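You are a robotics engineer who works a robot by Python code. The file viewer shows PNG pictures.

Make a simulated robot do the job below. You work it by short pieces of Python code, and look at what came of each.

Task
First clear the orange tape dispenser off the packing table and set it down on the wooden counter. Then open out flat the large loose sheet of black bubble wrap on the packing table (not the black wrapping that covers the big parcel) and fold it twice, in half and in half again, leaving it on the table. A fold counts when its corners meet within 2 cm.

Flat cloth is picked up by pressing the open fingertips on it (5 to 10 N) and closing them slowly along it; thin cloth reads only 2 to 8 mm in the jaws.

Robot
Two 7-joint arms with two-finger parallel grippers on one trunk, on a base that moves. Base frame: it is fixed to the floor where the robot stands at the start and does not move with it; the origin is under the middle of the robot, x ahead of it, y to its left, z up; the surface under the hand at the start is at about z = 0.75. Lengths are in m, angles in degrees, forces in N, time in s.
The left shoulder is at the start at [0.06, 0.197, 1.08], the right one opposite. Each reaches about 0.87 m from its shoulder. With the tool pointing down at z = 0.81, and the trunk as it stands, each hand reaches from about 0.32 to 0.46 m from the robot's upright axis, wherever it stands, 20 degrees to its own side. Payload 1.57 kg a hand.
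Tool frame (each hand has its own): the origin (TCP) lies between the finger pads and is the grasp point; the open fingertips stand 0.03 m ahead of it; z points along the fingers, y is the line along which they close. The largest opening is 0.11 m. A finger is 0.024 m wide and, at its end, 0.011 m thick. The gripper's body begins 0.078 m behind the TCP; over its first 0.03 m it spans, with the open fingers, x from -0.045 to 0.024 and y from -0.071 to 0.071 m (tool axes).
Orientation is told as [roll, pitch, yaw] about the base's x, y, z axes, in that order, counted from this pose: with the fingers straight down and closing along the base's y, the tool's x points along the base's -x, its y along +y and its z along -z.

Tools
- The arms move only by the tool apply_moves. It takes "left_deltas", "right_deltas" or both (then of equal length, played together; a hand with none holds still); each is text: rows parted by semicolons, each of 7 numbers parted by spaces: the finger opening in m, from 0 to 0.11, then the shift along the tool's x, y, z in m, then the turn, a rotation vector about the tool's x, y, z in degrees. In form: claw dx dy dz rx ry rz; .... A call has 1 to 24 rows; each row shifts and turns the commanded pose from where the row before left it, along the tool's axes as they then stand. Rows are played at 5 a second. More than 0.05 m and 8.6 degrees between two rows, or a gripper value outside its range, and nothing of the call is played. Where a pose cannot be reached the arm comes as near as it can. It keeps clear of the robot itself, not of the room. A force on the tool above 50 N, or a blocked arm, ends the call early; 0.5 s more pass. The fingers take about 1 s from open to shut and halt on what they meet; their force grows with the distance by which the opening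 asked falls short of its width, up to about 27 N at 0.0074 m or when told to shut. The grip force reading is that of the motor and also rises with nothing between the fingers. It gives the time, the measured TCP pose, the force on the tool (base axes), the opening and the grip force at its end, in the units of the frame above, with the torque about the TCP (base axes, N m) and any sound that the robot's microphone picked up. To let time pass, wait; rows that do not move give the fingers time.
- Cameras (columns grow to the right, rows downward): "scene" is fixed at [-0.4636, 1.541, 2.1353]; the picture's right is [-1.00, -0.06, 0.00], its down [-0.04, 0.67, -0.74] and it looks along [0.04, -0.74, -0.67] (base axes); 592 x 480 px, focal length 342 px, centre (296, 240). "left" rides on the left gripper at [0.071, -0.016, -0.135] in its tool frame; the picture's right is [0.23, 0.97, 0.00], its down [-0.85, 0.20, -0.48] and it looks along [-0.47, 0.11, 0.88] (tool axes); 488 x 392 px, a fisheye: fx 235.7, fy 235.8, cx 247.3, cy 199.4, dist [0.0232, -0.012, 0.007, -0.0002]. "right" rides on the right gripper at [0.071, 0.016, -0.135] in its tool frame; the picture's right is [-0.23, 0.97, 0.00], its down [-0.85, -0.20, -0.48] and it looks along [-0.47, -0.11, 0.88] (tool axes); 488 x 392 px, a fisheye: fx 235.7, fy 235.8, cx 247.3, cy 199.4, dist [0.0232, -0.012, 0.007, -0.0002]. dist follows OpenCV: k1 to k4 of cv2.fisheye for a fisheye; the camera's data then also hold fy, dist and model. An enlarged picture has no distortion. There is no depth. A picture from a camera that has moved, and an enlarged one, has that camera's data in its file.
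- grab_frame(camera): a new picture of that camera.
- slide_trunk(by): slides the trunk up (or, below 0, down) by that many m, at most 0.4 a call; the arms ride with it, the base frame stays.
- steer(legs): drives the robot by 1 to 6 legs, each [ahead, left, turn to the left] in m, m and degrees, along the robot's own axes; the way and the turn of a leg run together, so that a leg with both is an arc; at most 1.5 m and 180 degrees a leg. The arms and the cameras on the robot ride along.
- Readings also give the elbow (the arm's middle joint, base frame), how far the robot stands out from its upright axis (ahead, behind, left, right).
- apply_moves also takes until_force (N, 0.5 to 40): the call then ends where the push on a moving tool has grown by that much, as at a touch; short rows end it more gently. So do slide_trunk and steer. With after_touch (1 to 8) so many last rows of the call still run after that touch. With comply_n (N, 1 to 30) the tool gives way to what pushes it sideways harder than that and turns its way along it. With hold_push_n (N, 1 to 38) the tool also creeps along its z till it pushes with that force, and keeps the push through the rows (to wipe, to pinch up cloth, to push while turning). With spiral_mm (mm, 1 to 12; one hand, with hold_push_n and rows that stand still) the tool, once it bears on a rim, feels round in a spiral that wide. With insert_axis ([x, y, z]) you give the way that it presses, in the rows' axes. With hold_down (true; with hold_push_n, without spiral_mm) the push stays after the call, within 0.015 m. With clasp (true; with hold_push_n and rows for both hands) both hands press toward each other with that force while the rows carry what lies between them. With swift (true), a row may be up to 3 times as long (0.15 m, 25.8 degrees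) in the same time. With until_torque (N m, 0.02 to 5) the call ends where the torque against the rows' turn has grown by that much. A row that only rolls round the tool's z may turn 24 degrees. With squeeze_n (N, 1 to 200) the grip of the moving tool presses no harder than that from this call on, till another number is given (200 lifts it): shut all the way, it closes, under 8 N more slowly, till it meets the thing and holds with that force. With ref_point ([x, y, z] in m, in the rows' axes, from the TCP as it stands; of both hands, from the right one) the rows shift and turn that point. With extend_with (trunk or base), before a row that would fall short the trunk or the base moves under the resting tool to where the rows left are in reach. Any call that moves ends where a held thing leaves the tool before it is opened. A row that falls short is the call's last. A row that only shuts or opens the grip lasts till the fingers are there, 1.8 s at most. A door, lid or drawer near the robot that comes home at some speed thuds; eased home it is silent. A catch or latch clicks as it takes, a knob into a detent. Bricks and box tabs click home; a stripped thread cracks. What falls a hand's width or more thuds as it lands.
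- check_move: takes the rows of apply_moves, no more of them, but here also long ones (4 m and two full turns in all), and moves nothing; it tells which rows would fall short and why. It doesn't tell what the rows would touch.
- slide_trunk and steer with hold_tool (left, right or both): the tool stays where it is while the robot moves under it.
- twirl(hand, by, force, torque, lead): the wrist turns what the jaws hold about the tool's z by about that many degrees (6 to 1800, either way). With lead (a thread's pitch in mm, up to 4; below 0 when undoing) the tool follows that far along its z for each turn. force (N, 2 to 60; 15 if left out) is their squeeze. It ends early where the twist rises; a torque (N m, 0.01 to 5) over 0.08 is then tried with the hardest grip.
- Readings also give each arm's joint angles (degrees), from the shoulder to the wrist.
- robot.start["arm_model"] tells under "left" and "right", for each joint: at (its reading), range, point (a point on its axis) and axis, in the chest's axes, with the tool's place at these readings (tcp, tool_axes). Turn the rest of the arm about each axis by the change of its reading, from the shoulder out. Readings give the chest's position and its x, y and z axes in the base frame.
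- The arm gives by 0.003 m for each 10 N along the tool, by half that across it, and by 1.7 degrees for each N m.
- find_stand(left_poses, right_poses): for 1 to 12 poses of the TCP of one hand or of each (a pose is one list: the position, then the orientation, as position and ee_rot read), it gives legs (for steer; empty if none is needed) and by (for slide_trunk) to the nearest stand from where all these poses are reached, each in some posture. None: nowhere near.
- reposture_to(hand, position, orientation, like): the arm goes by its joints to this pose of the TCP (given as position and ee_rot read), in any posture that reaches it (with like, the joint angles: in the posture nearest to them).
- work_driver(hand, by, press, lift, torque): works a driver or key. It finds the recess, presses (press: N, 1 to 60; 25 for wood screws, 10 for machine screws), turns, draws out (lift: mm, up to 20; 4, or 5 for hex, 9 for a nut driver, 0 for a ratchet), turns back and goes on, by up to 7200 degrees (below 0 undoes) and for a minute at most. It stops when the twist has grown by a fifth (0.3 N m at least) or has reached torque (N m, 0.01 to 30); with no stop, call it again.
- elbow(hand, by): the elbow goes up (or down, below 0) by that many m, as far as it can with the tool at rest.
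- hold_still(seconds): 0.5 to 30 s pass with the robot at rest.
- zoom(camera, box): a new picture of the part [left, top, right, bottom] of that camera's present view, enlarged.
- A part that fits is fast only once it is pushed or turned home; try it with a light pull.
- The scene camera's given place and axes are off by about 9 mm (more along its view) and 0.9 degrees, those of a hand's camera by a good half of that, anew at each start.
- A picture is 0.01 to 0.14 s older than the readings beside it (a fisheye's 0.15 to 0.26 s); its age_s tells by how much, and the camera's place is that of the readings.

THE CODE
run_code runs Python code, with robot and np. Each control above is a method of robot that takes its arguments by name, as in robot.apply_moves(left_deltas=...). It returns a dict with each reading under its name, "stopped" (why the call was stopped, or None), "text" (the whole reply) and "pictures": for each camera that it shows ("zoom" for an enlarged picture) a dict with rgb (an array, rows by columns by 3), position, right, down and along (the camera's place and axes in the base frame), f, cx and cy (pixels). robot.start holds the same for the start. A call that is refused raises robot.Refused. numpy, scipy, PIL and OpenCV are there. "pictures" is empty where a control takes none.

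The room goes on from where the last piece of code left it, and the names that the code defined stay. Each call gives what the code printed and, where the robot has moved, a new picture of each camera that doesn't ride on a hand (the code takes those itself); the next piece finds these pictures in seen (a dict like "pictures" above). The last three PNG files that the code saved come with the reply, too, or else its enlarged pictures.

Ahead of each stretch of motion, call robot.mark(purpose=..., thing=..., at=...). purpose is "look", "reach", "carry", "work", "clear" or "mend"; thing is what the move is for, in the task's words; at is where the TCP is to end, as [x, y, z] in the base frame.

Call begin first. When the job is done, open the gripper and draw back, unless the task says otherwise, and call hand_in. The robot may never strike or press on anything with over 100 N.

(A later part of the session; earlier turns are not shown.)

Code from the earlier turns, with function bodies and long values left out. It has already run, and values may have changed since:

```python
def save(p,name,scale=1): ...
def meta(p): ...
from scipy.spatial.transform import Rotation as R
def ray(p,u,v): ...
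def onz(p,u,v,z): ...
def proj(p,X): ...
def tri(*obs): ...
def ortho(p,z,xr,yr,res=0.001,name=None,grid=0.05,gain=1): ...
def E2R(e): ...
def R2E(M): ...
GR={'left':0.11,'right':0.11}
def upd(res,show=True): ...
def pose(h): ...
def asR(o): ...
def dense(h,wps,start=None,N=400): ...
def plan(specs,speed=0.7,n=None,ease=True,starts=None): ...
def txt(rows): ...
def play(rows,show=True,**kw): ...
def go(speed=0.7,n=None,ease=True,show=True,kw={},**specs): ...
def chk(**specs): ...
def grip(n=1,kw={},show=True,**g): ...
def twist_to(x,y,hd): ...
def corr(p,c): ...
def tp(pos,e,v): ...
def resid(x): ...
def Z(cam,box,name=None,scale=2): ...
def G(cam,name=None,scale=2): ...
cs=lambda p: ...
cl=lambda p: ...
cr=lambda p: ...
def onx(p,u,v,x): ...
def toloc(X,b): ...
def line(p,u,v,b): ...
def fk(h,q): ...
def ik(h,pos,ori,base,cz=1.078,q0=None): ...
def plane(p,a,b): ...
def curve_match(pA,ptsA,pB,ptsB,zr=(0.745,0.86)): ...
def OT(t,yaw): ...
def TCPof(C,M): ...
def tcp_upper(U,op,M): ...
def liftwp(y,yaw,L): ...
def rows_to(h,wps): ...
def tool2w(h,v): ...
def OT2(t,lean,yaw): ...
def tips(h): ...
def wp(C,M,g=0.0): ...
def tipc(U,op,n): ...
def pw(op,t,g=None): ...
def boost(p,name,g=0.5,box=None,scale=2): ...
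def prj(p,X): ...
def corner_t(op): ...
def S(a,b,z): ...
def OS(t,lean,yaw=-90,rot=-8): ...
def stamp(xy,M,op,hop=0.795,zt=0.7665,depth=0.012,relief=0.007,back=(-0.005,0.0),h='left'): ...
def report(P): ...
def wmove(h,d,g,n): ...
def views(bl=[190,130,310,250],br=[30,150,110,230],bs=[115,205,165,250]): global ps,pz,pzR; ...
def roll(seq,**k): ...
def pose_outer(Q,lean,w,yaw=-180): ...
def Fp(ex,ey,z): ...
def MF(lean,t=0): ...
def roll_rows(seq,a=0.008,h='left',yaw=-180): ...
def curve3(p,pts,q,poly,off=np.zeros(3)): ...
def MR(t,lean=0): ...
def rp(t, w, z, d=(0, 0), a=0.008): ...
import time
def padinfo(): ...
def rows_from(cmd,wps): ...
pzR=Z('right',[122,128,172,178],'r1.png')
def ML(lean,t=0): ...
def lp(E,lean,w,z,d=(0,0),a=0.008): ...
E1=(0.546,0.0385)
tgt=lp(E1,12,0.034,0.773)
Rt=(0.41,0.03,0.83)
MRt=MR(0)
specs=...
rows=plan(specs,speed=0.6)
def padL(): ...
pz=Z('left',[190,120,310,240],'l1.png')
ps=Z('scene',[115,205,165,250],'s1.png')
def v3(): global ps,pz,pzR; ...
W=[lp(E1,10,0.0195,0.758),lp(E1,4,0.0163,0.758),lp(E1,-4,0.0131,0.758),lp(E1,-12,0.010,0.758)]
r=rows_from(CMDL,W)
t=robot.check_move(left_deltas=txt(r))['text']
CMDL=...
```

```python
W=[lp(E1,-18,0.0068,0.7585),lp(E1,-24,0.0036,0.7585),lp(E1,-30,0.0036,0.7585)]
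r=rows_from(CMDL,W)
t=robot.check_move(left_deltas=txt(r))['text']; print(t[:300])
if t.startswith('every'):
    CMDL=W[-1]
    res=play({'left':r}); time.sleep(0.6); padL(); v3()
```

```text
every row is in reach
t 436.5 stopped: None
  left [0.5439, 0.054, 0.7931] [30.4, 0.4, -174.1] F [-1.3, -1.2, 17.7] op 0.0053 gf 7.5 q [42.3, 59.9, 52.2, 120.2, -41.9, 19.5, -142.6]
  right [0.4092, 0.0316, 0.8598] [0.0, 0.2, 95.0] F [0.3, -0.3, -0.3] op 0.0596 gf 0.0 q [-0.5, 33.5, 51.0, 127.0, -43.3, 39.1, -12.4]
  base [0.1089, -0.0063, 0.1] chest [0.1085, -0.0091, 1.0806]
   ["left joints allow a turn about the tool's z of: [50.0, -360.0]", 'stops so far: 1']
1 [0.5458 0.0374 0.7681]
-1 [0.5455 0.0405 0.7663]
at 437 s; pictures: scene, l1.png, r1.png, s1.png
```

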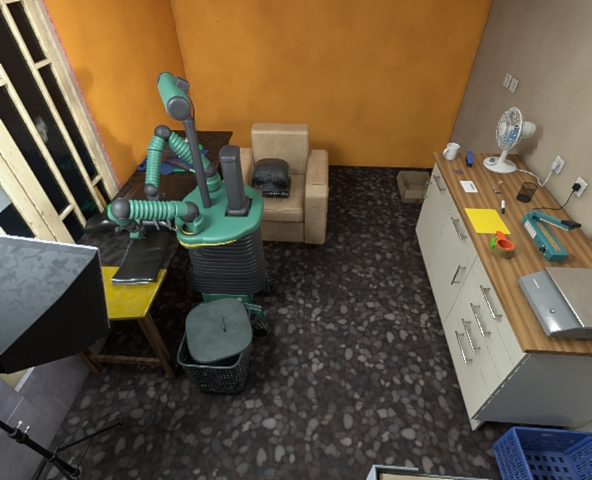

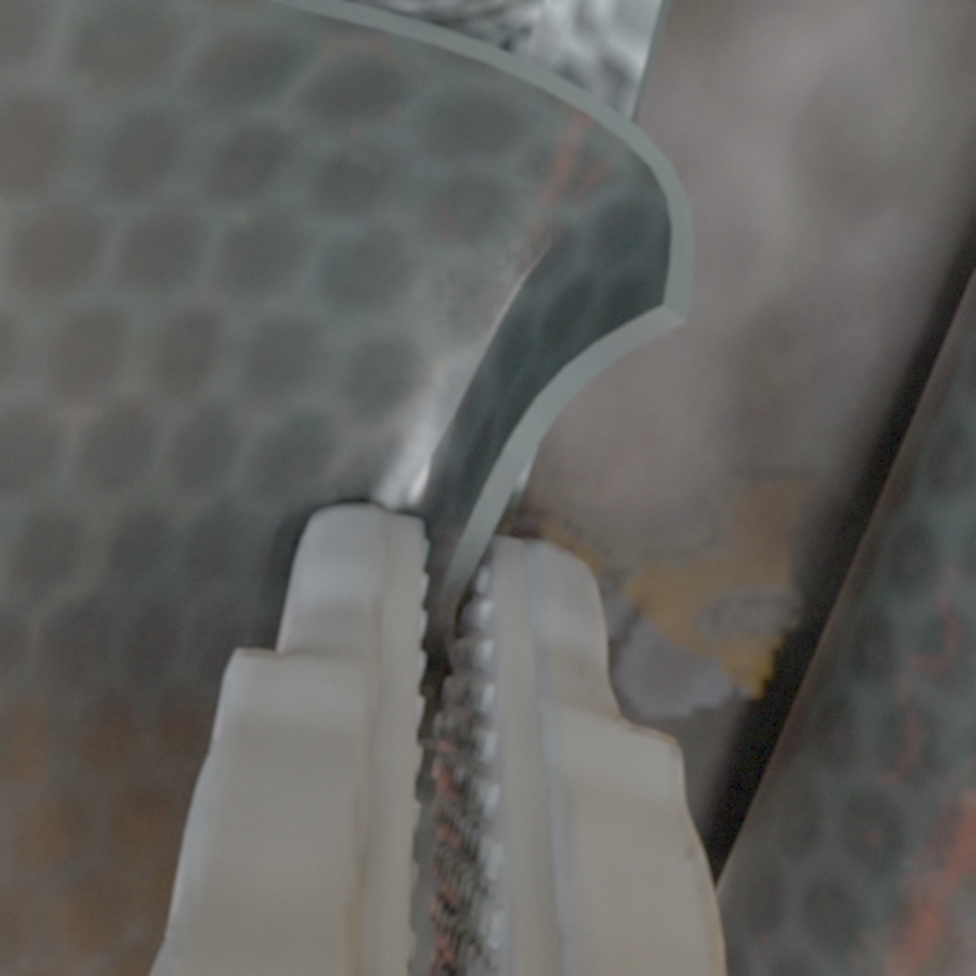

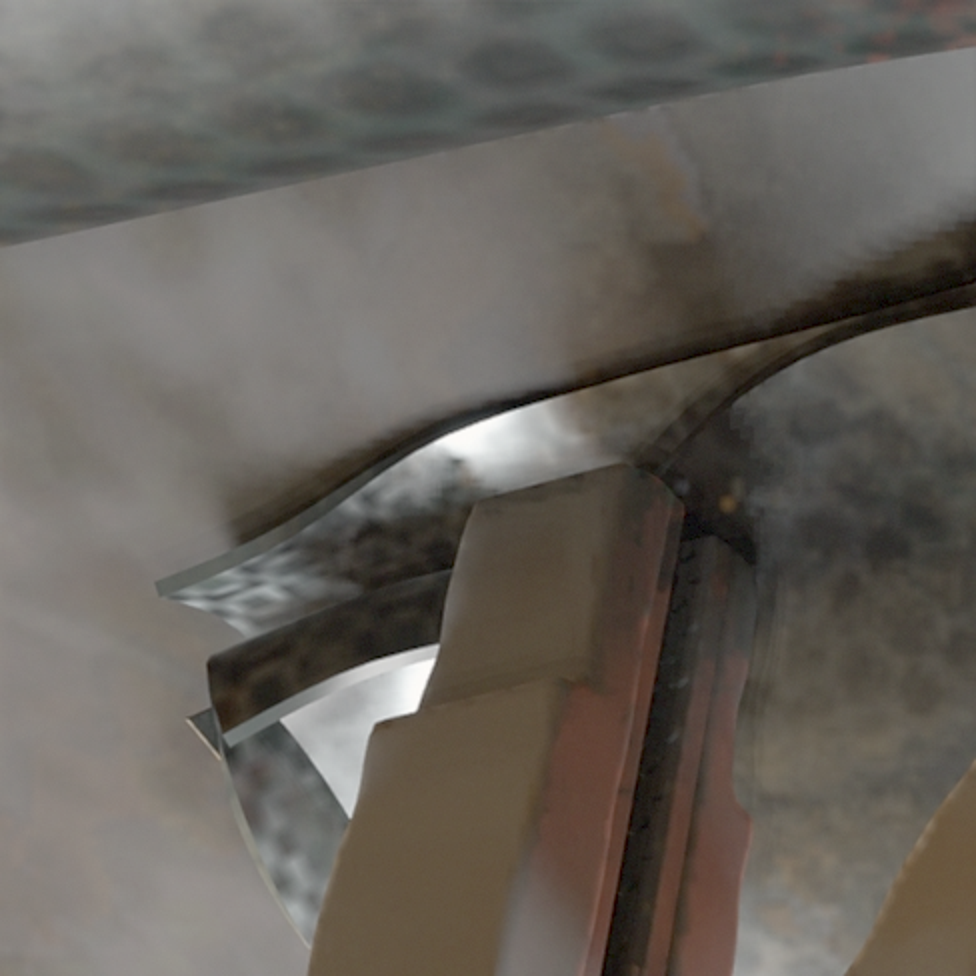

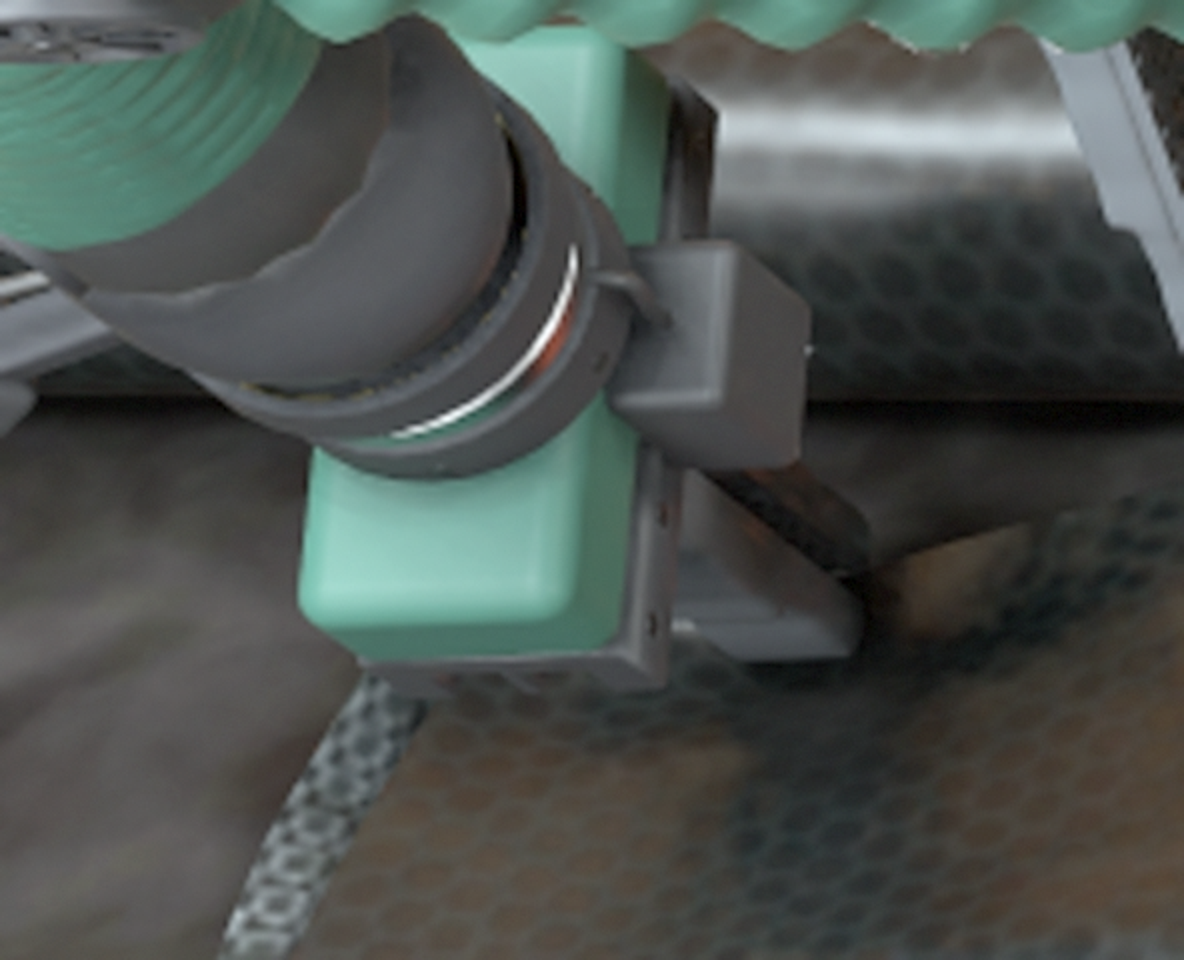

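```python
print('L4',tri((pz,676/2,314/2),(pzR,226/2,738/2)))
print('L1',np.round(onz(pzR,160/2,588/2,0.764),4),'L2',np.round(onz(pzR,188/2,718/2,0.765),4))
curve3(pz,[(676,314),(600,355),(545,410),(505,470),(470,545)],pzR,[(200,752),(226,738),(280,706),(330,680),(380,663),(436,652),(520,640)],off=np.array([0,0.002,0]))
```

```text
L4 (array([0.5868, 0.0489, 0.7974]), [0.0019, 0.0019])
L1 [0.6137 0.0401 0.764 ] L2 [0.6195 0.0596 0.765 ]
(676, 314) [0.5882 0.0493 0.7987] 4.0
(600, 355) [0.5821 0.0483 0.7907] 0.7
(545, 410) [0.5752 0.0472 0.785 ] 0.3
(505, 470) [0.5686 0.0472 0.7825] 0.2
(470, 545) [0.5609 0.0474 0.7815] 0.4
at 437 s; pictures: none, as the robot has not moved
```

```python
robot.mark(purpose="reach", thing="top corner of the folded black bubble wrap", at=[0.586,0.04,0.835])
E2=(0.584,0.062)
W=[lp(E1,-29,0.011,0.759),lp(E1,-26,0.020,0.762),lp(E1,-21,0.029,0.770,d=(0,0.003)),lp(E1,-14,0.037,0.784,d=(0.004,0.009)),lp(E1,-7,0.043,0.797,d=(0.018,0.015)),lp(E2,-1,0.046,0.804,d=(-0.006,0)),lp(E2,1,0.046,0.805)]
r=rows_from(CMDL,W); print(np.round(r,4))
t=robot.check_move(left_deltas=txt(r))['text']; print(t[:300])
if t.startswith('every'):
    CMDL=W[-1]
    res=play({'left':r}); time.sleep(0.6); padL()
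    pz=Z('left',[200,110,300,210],'l1.png'); boost(pz,'l1.png',0.5)
    pzR=Z('right',[80,160,130,210],'r1.png'); boost(pzR,'r1.png',0.55)
    ps=Z('scene',[128,222,150,244],'s1.png'); boost(ps,'s1.png',0.7)
```

```text
[[ 1.10e-02  0.00e+00  4.50e-03 -2.00e-04  1.00e+00  0.00e+00 -0.00e+00]
 [ 2.00e-02 -0.00e+00  7.50e-03 -1.60e-03  3.00e+00  0.00e+00  0.00e+00]
 [ 2.90e-02  0.00e+00  7.80e-03 -6.40e-03  5.00e+00  0.00e+00 -0.00e+00]
 [ 3.70e-02  4.00e-03  6.90e-03 -1.18e-02  7.00e+00  0.00e+00 -0.00e+00]
 [ 4.30e-02  1.40e-02  3.80e-03 -1.02e-02  7.00e+00  0.00e+00  0.00e+00]
 [ 4.60e-02  1.62e-02  1.00e-03 -4.10e-03  6.00e+00  0.00e+00 -0.00e+00]
 [ 4.60e-02  6.00e-03  1.00e-03 -0.00e+00  2.00e+00  0.00e+00  0.00e+00]]
every row is in reach
t 438.5 stopped: None
  left [0.5859, 0.0406, 0.8329] [-1.2, -0.1, -174.1] F [-0.6, -0.4, 0.4] op 0.0459 gf 0.0 q [9.9, 47.0, 40.2, 102.4, -41.8, 47.2, -122.5]
  right [0.4107, 0.0304, 0.8588] [0.1, 0.2, 95.1] F [-0.2, -0.2, 0.2] op 0.0596 gf 0.0 q [-0.4, 33.3, 51.1, 127.1, -43.1, 39.1, -12.4]
  base [0.1089, -0.0063, 0.1] chest [0.1105, -0.0086, 1.0808]
   ["left joints allow a turn about the tool's z of: [60.0, -220.0]", 'stops so far: 1']
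1 [0.5881 0.0183 0.8024]
-1 [0.5834 0.0641 0.8034]
at 438 s; pictures: scene, l1.png, r1.png, s1.png
```

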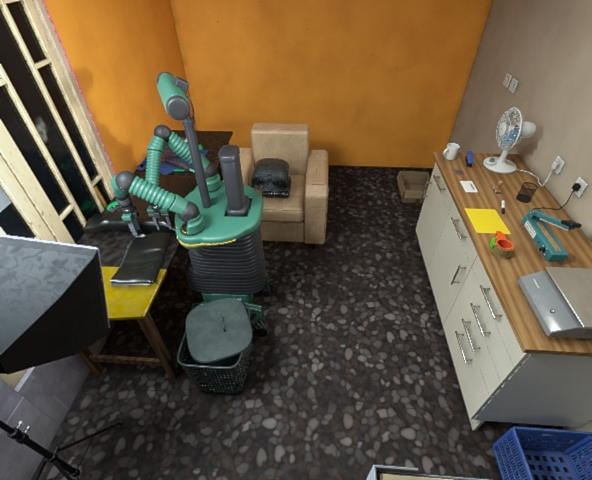

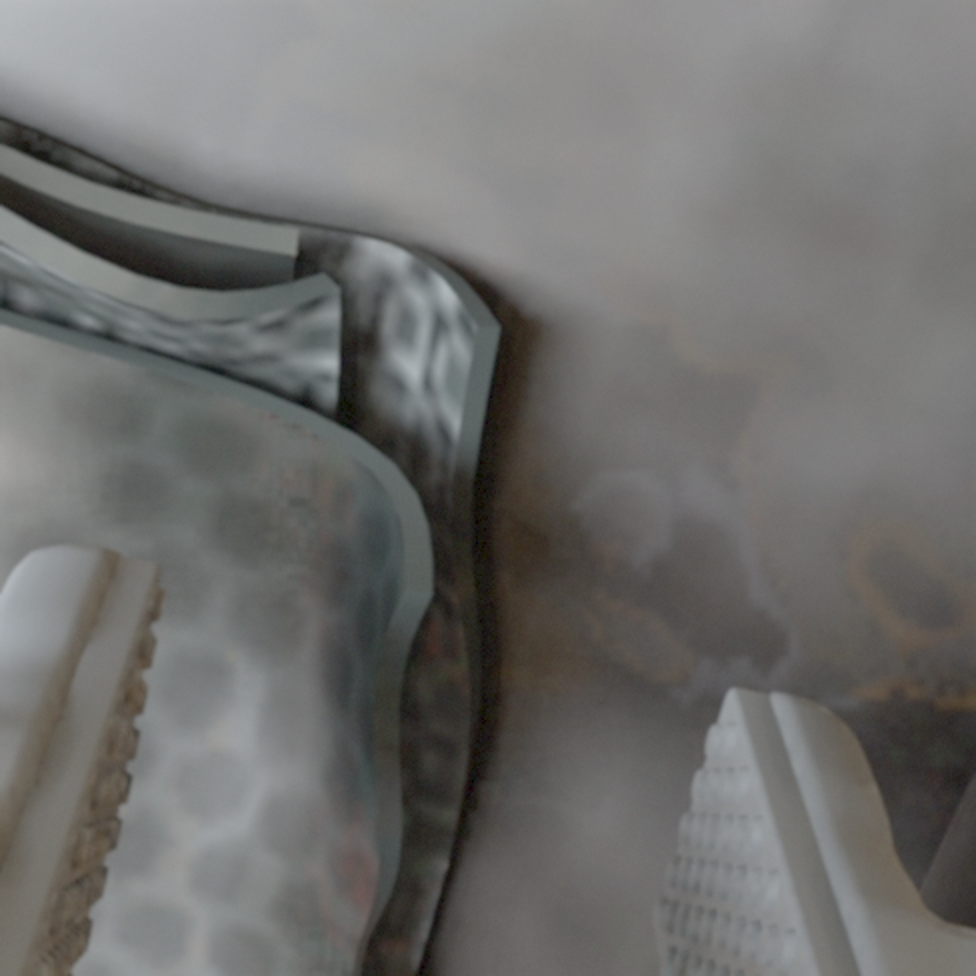

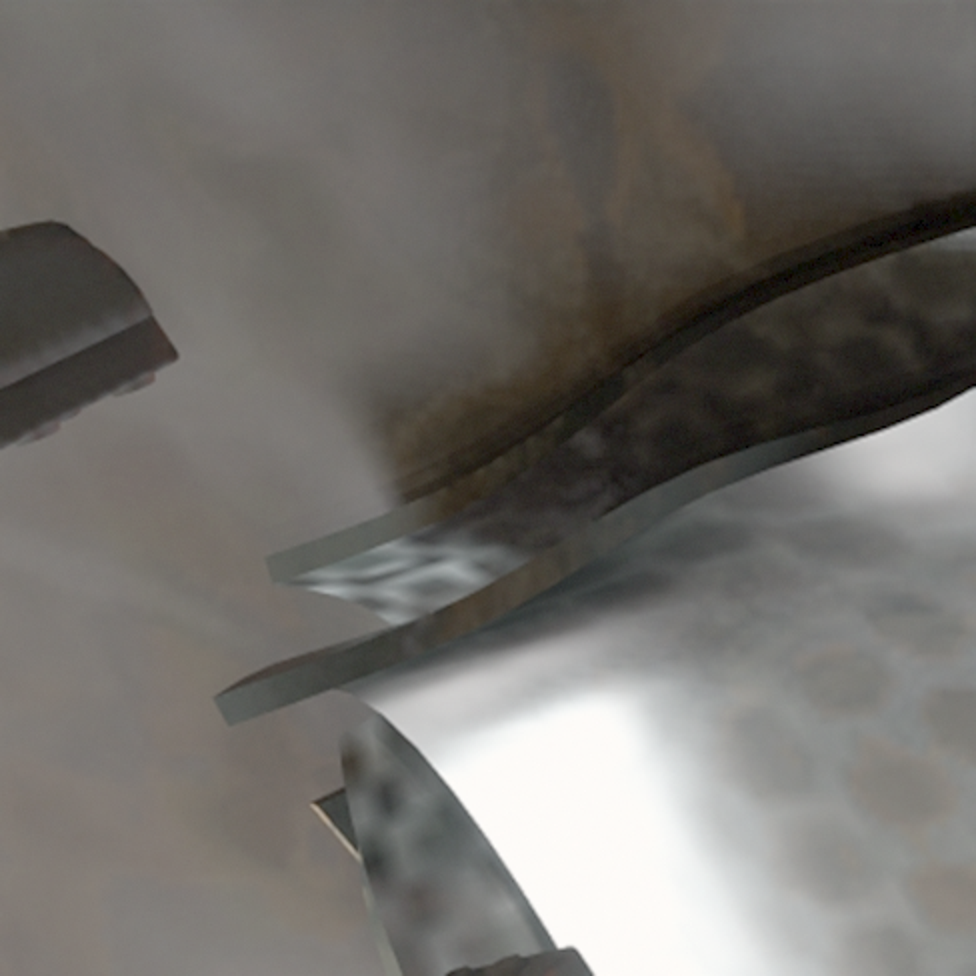

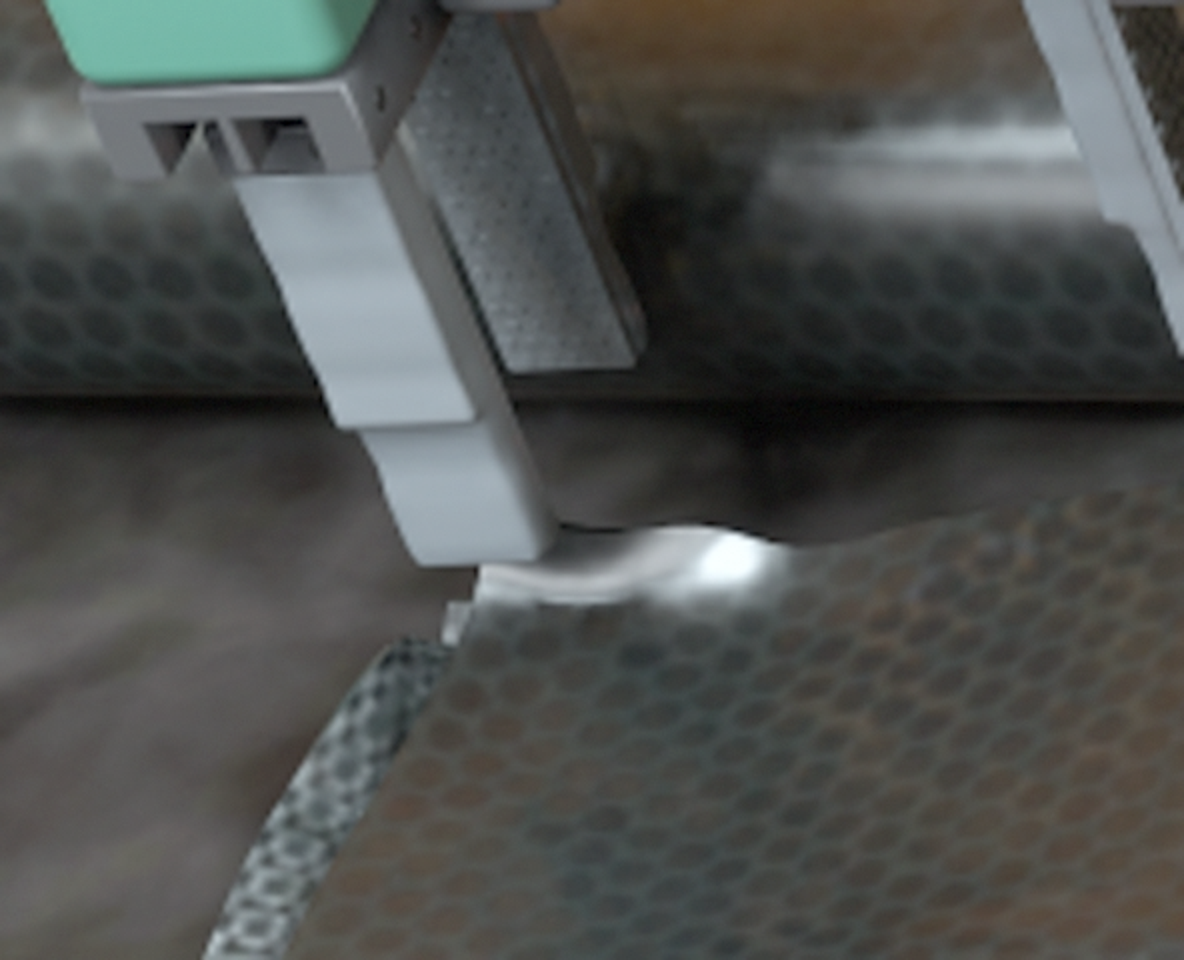

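```python
O={'L1':((488,325),(270,570)),'L2':((298,242),(311,804)),'L3':((333,283),(352,778)),'L4':((416,597),(223,711))}
P={}
for k,(a,b) in O.items():
    X,e=tri((pz,a[0]/2,a[1]/2),(pzR,b[0]/2,b[1]/2)); P[k]=X; print(k,X,e)
report(P)
for z in (0.760,0.764,0.768,0.772): 
    X=onz(pz,333/2,283/2,z); print(z,np.round(X,4),prj(pzR,X+[0,0.004,0]))
pzR3=Z('right',[90,188,108,206],'r2.png'); boost(pzR3,'r2.png',0.5)
```

```text
L1 [0.6124 0.0444 0.7646] [0.0014, 0.0014]
L2 [0.6151 0.0634 0.7702] [0.0014, 0.0014]
L3 [0.6118 0.0607 0.769 ] [0.0029, 0.0029]
L4 [0.5952 0.0447 0.7932] [0.0013, 0.0013]
{'L1': [0.6124, 0.0444, 0.7646], 'L2': [0.6151, 0.0634, 0.7702], 'L3': [0.6118, 0.0607, 0.769], 'L4': [0.5952, 0.0447, 0.7932]}
L1 L2 [-0.3 -1.9 -0.6] plane 1.92  3D 2.00
L1 L3 [ 0.1 -1.6 -0.4] plane 1.63  3D 1.69
L1 L4 [ 1.7 -0.  -2.9] plane 1.72  3D 3.34
L2 L3 [0.3 0.3 0.1] plane 0.43  3D 0.44
L2 L4 [ 2.   1.9 -2.3] plane 2.73  3D 3.57
L3 L4 [ 1.7  1.6 -2.4] plane 2.31  3D 3.34
0.76 [0.6107 0.0579 0.76  ] (np.float64(415.0), np.float64(712.0))
0.764 [0.6117 0.058  0.764 ] (np.float64(375.0), np.float64(736.0))
0.768 [0.6126 0.058  0.768 ] (np.float64(334.0), np.float64(760.0))
0.772 [0.6136 0.058  0.772 ] (np.float64(292.0), np.float64(785.0))
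at 438 s; pictures: r2.png
```

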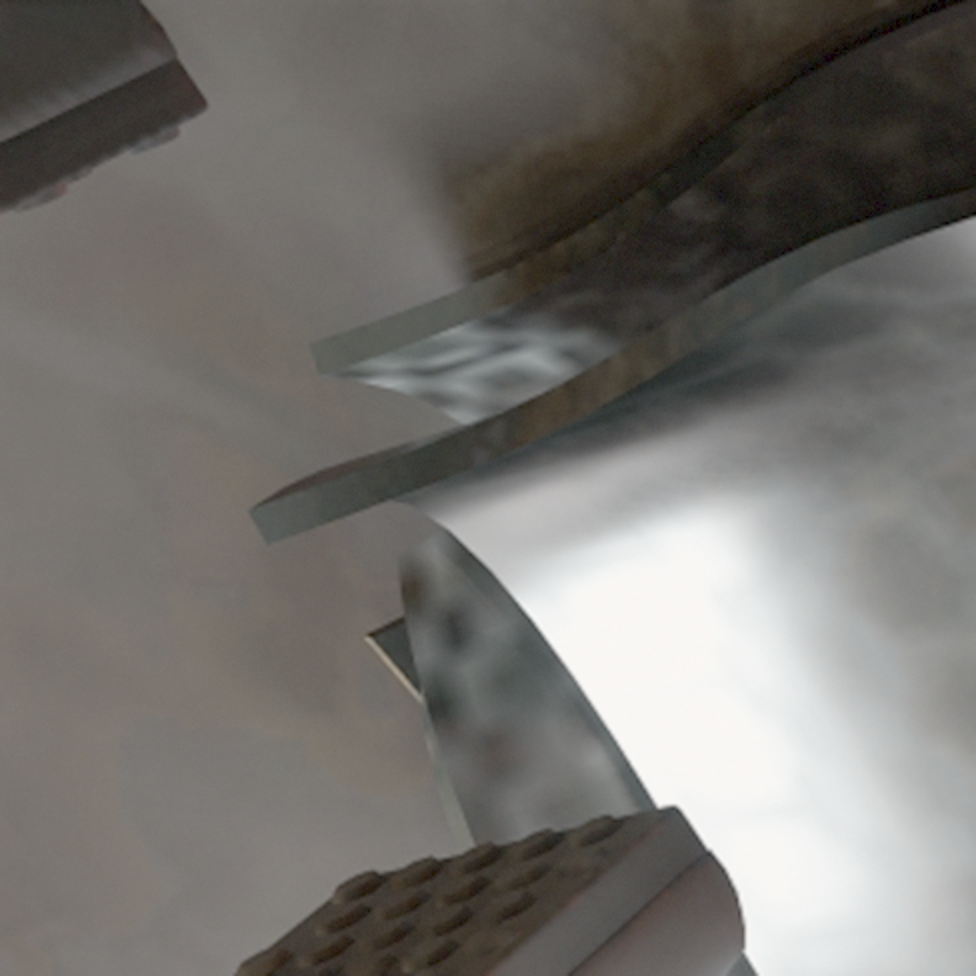

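```python
pzR2=Z('right',[85,130,185,230],'r1.png'); boost(pzR2,'r1.png',0.55)
pz2=Z('left',[170,100,330,260],'l1.png'); boost(pz2,'l1.png',0.5)
pl=G('left','l0.png')
```

```text
at 438 s; pictures: r1.png, l1.png, l0.png
```

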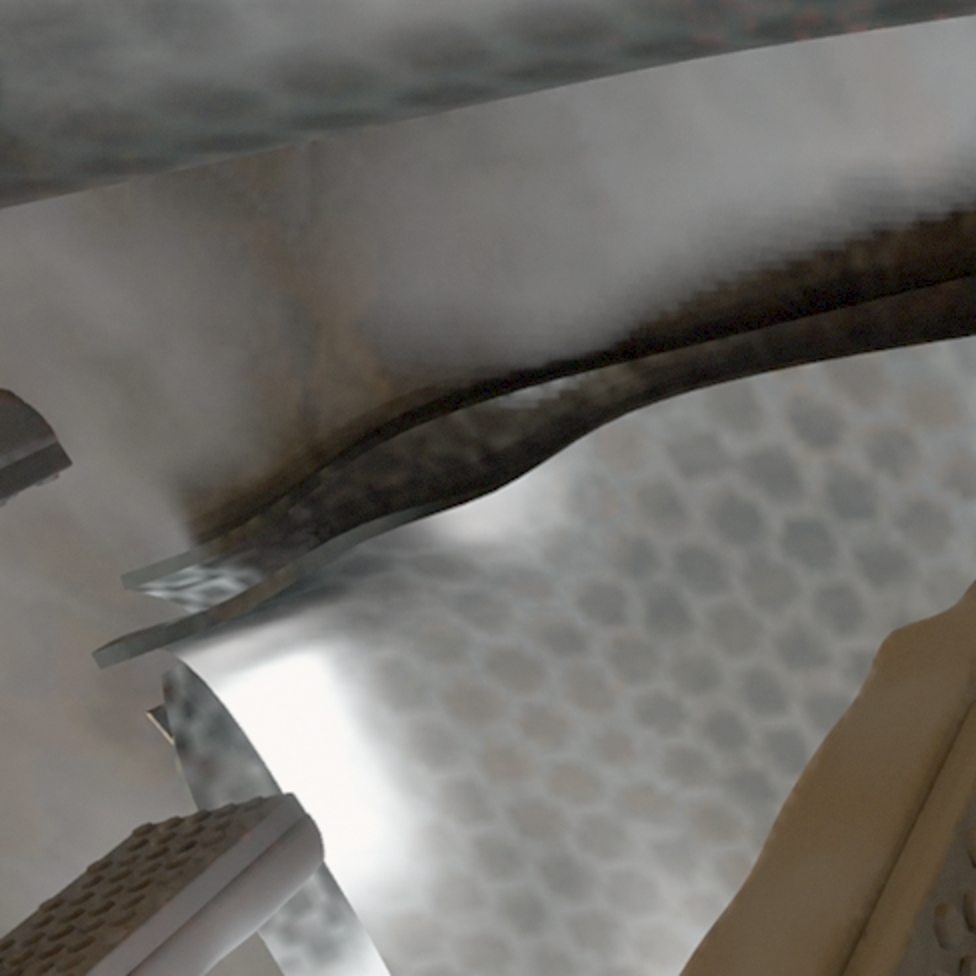

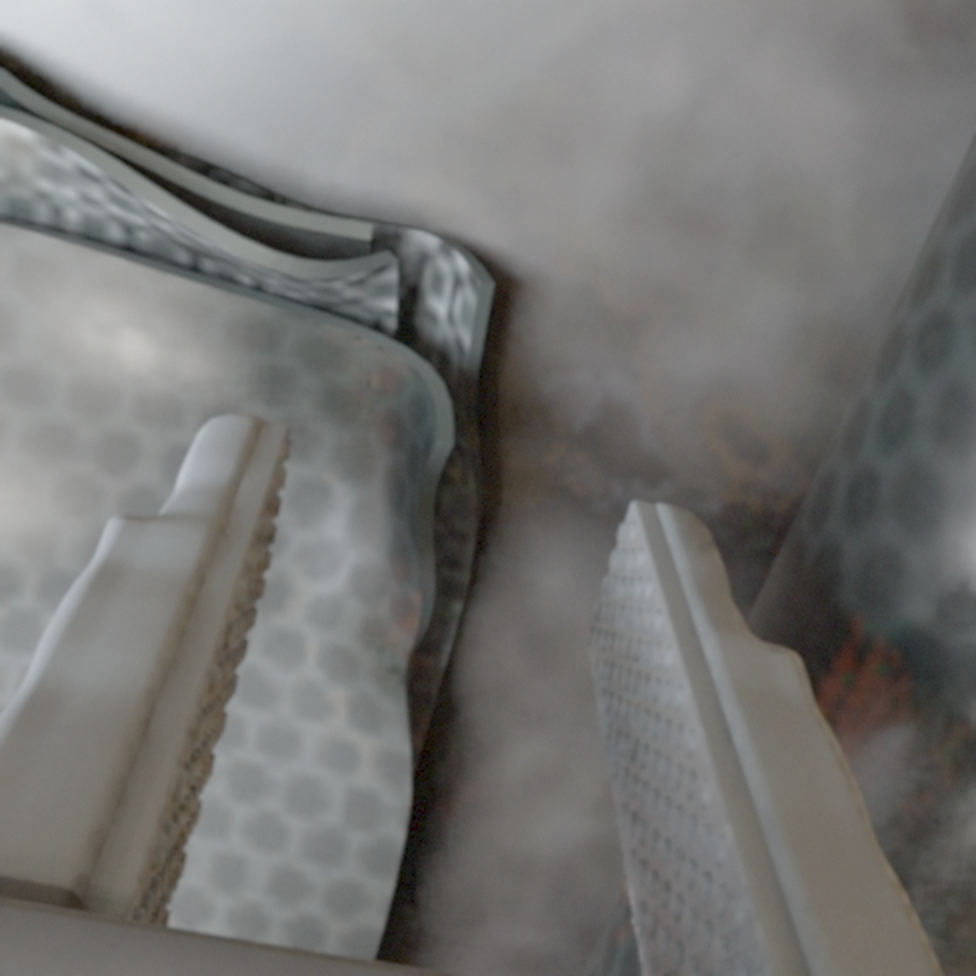

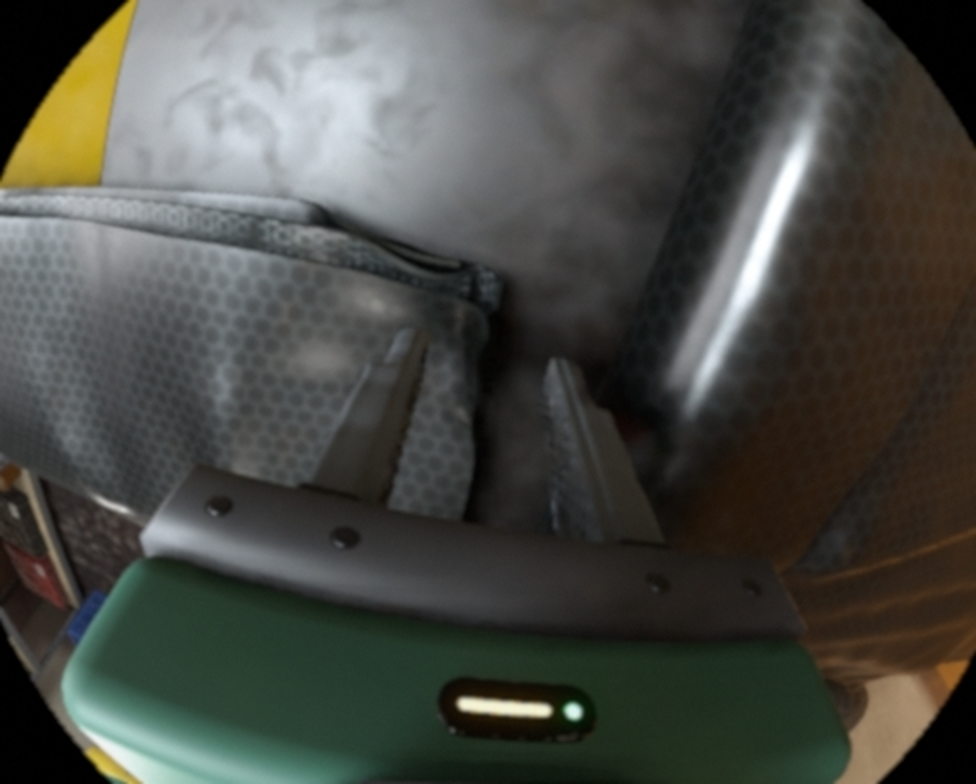

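```python
off=np.array([0,0.003,0])
print('L4 far edge (top face line)')
curve3(pz2,[(436,440),(434,400),(420,372),(395,350),(360,333),(320,318),(260,299),(200,281),(100,253),(10,228)],pzR2,[(101,668),(130,656),(160,649),(180,657),(205,682),(235,722),(262,762),(285,797),(325,862),(390,976),(450,1100)],off=off)
print('L4 right edge')
curve3(pz2,[(444,445),(432,480),(427,520),(428,570),(428,610),(412,660),(407,710),(412,780),(403,850),(380,950)],pzR2,[(80,667),(97,659),(150,642),(200,624),(260,594),(320,556),(380,526),(440,508),(490,492),(540,463),(590,432),(650,404),(720,384),(850,356),(976,336)],off=off)
print('L3 far edge')
curve3(pz2,[(396,268),(360,275),(320,280),(270,270),(220,245),(160,208),(90,165),(20,125)],pzR2,[(175,660),(164,680),(164,710),(174,745),(185,780),(197,810),(262,935),(285,976),(340,1080)],off=off)
```

```text
L4 far edge (top face line)
(436, 440) [0.5956 0.046  0.7917] 0.4
(434, 400) [0.5995 0.0478 0.787 ] 0.2
(420, 372) [0.5998 0.0505 0.7775] 0.5
(395, 350) [0.6007 0.055  0.774 ] 0.6
(360, 333) [0.601  0.0608 0.7722] 0.4
(320, 318) [0.6009 0.0672 0.7712] 0.6
(260, 299) [0.6005 0.0767 0.7707] 0.8
(200, 281) [0.6002 0.086  0.7707] 0.5
(100, 253) [0.5995 0.101  0.7712] 0.4
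(10, 228) [0.5988 0.1143 0.7717] 0.4
L4 right edge
(444, 445) [0.5952 0.0447 0.7917] 0.4
(432, 480) [0.588  0.0443 0.788 ] 0.6
(427, 520) [0.5815 0.043  0.7877] 0.3
(428, 570) [0.5758 0.0407 0.7922] 0.1
(428, 610) [0.5656 0.0377 0.785 ] 0.2
(412, 660) [0.5503 0.036  0.775 ] 0.6
(407, 710) [0.538  0.0332 0.7712] 0.1
(412, 780) [0.5361 0.0307 0.7887] 0.3
(403, 850) [0.5115 0.0252 0.7757] 0.5
(380, 950) [0.4897 0.0227 0.779 ] 0.2
L3 far edge
(396, 268) [0.6108 0.0585 0.7667] 0.5
(360, 275) [0.6095 0.0633 0.7727] 0.5
(320, 280) [0.6079 0.0686 0.7765] 0.4
(270, 270) [0.6074 0.0758 0.7785] 0.8
(220, 245) [0.6084 0.0835 0.7782] 0.4
(160, 208) [0.6103 0.093  0.777 ] 0.9
(90, 165) [0.6124 0.104  0.7752] 0.6
(20, 125) [0.6142 0.1147 0.774 ] 0.5
at 438 s; pictures: none, as the robot has not moved
```

```python
RZ3=R.from_euler('z',10,degrees=True).as_matrix()
E2=(0.586,0.0665)
robot.mark(purpose="work", thing="top corner of the folded black bubble wrap", at=[0.588,0.053,0.792])
p0,M0=pose('left'); 
# start from the last commanded pose, corrected by what the hand reads
off0=np.array(p0)-np.array(CMDL[0]); print(off0)
W=[lp(E2,1,0.042,0.792),lp(E2,1,0.037,0.777),lp(E2,1,0.032,0.766),lp(E2,0.5,0.028,0.7585)]
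r=rows_from((np.array(CMDL[0])+off0*0.5,CMDL[1]),W); print(np.round(r,4))
t=robot.check_move(left_deltas=txt(r))['text']; print(t[:300])
def v4():
    global pz,pzR,ps
    pz=Z('left',[200,110,300,210],'l1.png'); boost(pz,'l1.png',0.5)
    pzR=Z('right',[80,160,130,210],'r1.png'); boost(pzR,'r1.png',0.55)
    ps=Z('scene',[128,222,150,244],'s1.png'); boost(ps,'s1.png',0.7)
if t.startswith('every'):
    CMDL=W[-1]
    res=play({'left':r}); time.sleep(0.6); padL(); v4()
```

```text
[-0.00055852  0.00199122 -0.00169403]
[[ 4.2000e-02  4.1000e-03 -5.1000e-03  1.2200e-02  0.0000e+00 -6.9800e-02
  -3.9994e+00]
 [ 3.7000e-02  0.0000e+00 -2.2000e-03  1.5000e-02  0.0000e+00  0.0000e+00
   0.0000e+00]
 [ 3.2000e-02 -0.0000e+00 -2.3000e-03  1.1000e-02  0.0000e+00  0.0000e+00
   0.0000e+00]
 [ 2.8000e-02  0.0000e+00 -2.1000e-03  7.4000e-03 -5.0000e-01 -0.0000e+00
   0.0000e+00]]
every row is in reach
t 439.6 stopped: None
  left [0.5882, 0.0524, 0.7914] [-0.9, 0.0, -170.4] F [-0.9, -1.0, 10.8] op 0.0283 gf 0.2 q [8.6, 51.7, 35.6, 101.9, -44.6, 41.9, -118.6]
  right [0.4111, 0.0296, 0.8613] [0.0, 0.2, 95.0] F [-0.1, 0.6, 0.7] op 0.0596 gf 0.1 q [-0.5, 33.3, 51.0, 127.1, -43.2, 39.1, -12.3]
  base [0.1089, -0.0063, 0.1] chest [0.1081, -0.0098, 1.0811]
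   ["left joints allow a turn about the tool's z of: [70.0, -220.0]", 'stops so far: 1']
1 [0.5905 0.0391 0.7612]
-1 [0.5858 0.0667 0.7616]
at 440 s; pictures: scene, l1.png, r1.png, s1.png
```

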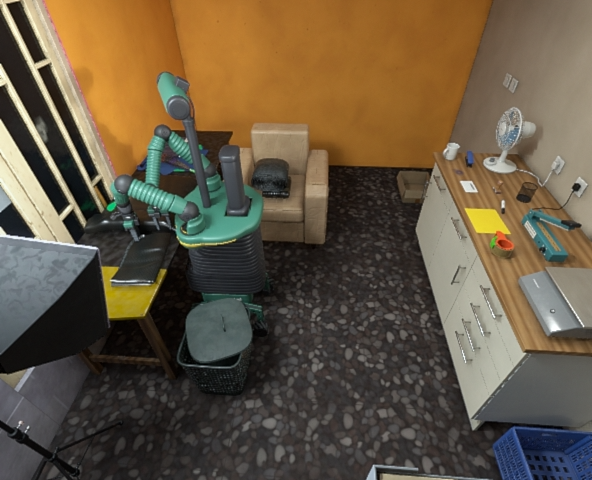

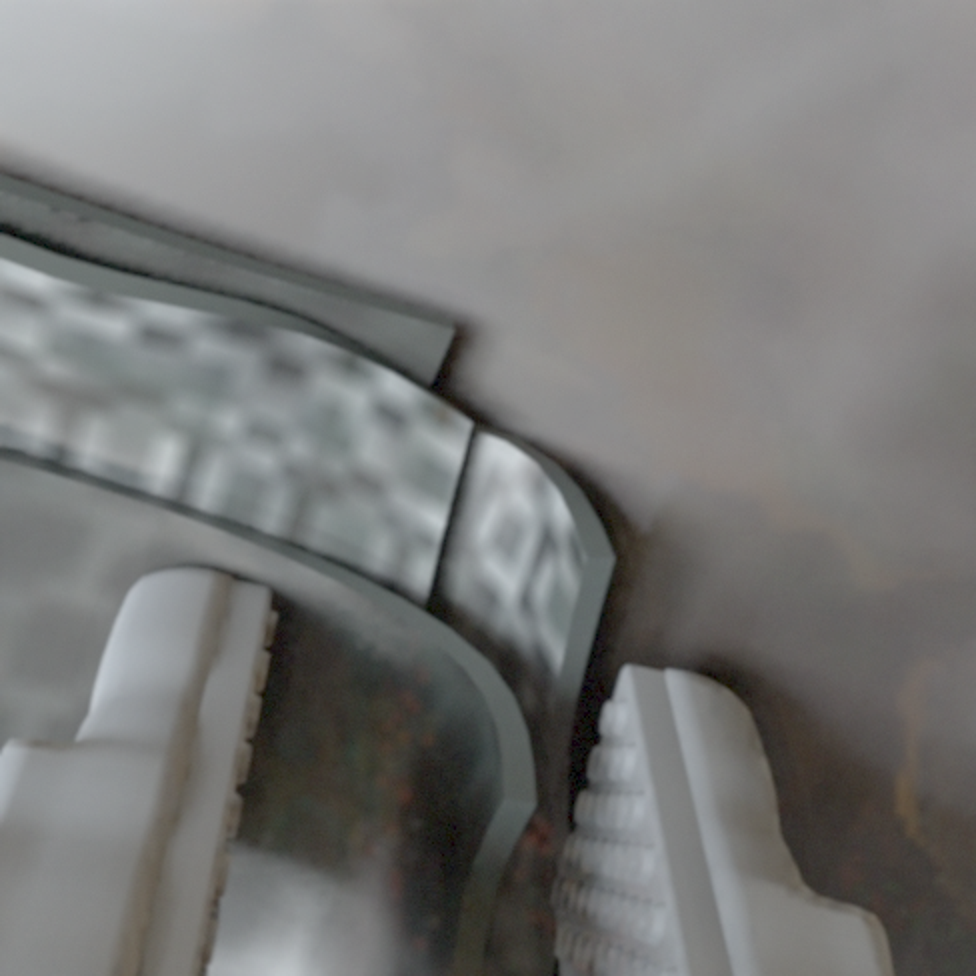

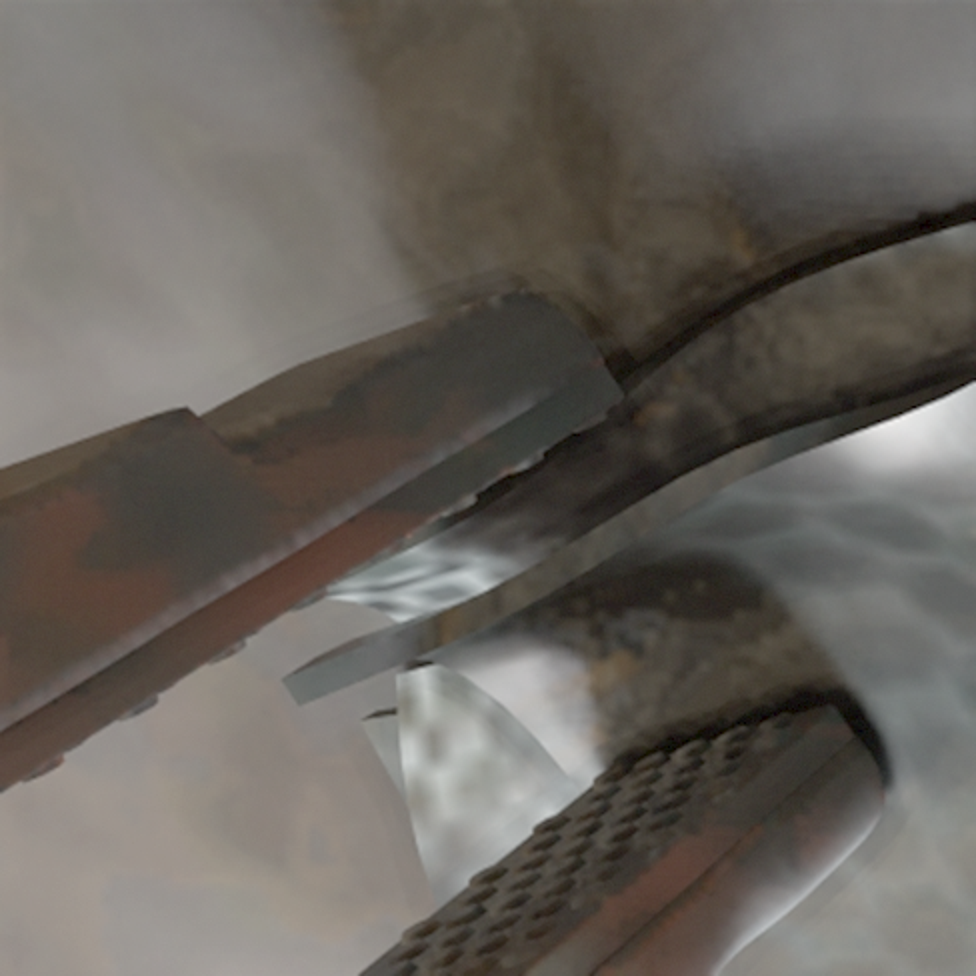

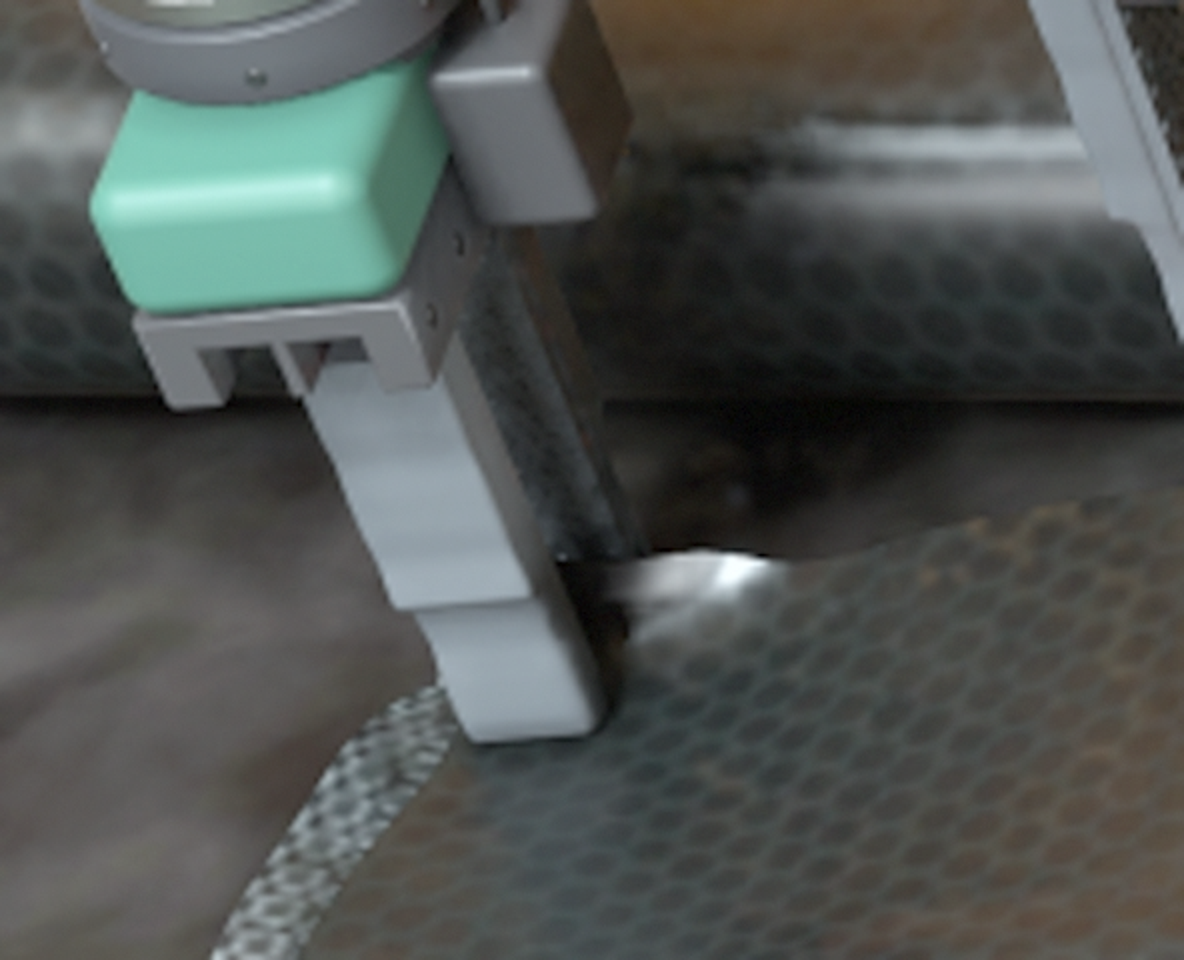

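```python
O={'L2':((456,327),(363,719)),'L3':((474,424),(397,673)),'L4':((519,801),(292,692))}
P={}
for k,(a,b) in O.items():
    X,e=tri((pz,a[0]/2,a[1]/2),(pzR,b[0]/2,b[1]/2)); P[k]=X; print(k,X,e)
P['L1']=onz(pz,599/2,560/2,0.764)+[0,0.0014,0]
report(P)
```

```text
L2 [0.6206 0.063  0.7543] [0.0014, 0.0014]
L3 [0.6142 0.0587 0.7554] [0.0013, 0.0013]
L4 [0.5974 0.0478 0.7837] [0.0012, 0.0012]
{'L2': [0.6206, 0.063, 0.7543], 'L3': [0.6142, 0.0587, 0.7554], 'L4': [0.5974, 0.0478, 0.7837], 'L1': [0.6109, 0.0466, 0.764]}
L2 L3 [ 0.6  0.4 -0.1] plane 0.77  3D 0.78
L2 L4 [ 2.3  1.5 -2.9] plane 2.77  3D 4.04
L2 L1 [ 1.   1.6 -1. ] plane 1.91  3D 2.14
L3 L4 [ 1.7  1.1 -2.8] plane 2.00  3D 3.47
L3 L1 [ 0.3  1.2 -0.9] plane 1.26  3D 1.52
L4 L1 [-1.3  0.1  2. ] plane 1.36  3D 2.39
at 440 s; pictures: none, as the robot has not moved
```

```python
seq=[(-3,0.024),(-7,0.020),(-12,0.016),(-17,0.0128),(-23,0.0096),(-29,0.0064)]
W=[lp(E2,l,w,0.7585,d=(0,-0.001*(k+1))) for k,(l,w) in enumerate(seq)]
r=rows_from(CMDL,W); print(np.round(r,4))
t=robot.check_move(left_deltas=txt(r))['text']; print(t[:300])
if t.startswith('every'):
    CMDL=W[-1]
    res=play({'left':r}); time.sleep(0.6); padL(); v4()
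```

```text
[[ 2.40e-02 -0.00e+00 -2.90e-03 -1.10e-03 -3.50e+00 -0.00e+00  0.00e+00]
 [ 2.00e-02  0.00e+00 -3.10e-03 -1.10e-03 -4.00e+00 -0.00e+00  0.00e+00]
 [ 1.60e-02 -0.00e+00 -3.70e-03 -1.20e-03 -5.00e+00 -0.00e+00 -0.00e+00]
 [ 1.28e-02  0.00e+00 -3.30e-03 -9.00e-04 -5.00e+00 -0.00e+00 -0.00e+00]
 [ 9.60e-03  0.00e+00 -3.80e-03 -9.00e-04 -6.00e+00 -0.00e+00 -0.00e+00]
 [ 6.40e-03  0.00e+00 -3.90e-03 -6.00e-04 -6.00e+00 -0.00e+00  0.00e+00]]
every row is in reach
t 441.2 stopped: None
  left [0.5838, 0.075, 0.7947] [28.7, 0.1, -170.1] F [-1.7, 1.7, 14.8] op 0.0048 gf 24.7 q [42.0, 61.6, 52.3, 112.5, -40.0, 24.4, -143.1]
  right [0.4096, 0.03, 0.8599] [0.0, 0.5, 95.0] F [0.7, 0.2, -0.2] op 0.0596 gf 0.0 q [-0.4, 33.4, 51.0, 127.0, -43.2, 39.1, -12.4]
  base [0.1089, -0.0063, 0.1] chest [0.1082, -0.0066, 1.0804]
   ["left joints allow a turn about the tool's z of: [50.0, -360.0]", 'stops so far: 1']
1 [0.5868 0.0581 0.7699]
-1 [0.5858 0.0636 0.7668]
at 441 s; pictures: scene, l1.png, r1.png, s1.png
```

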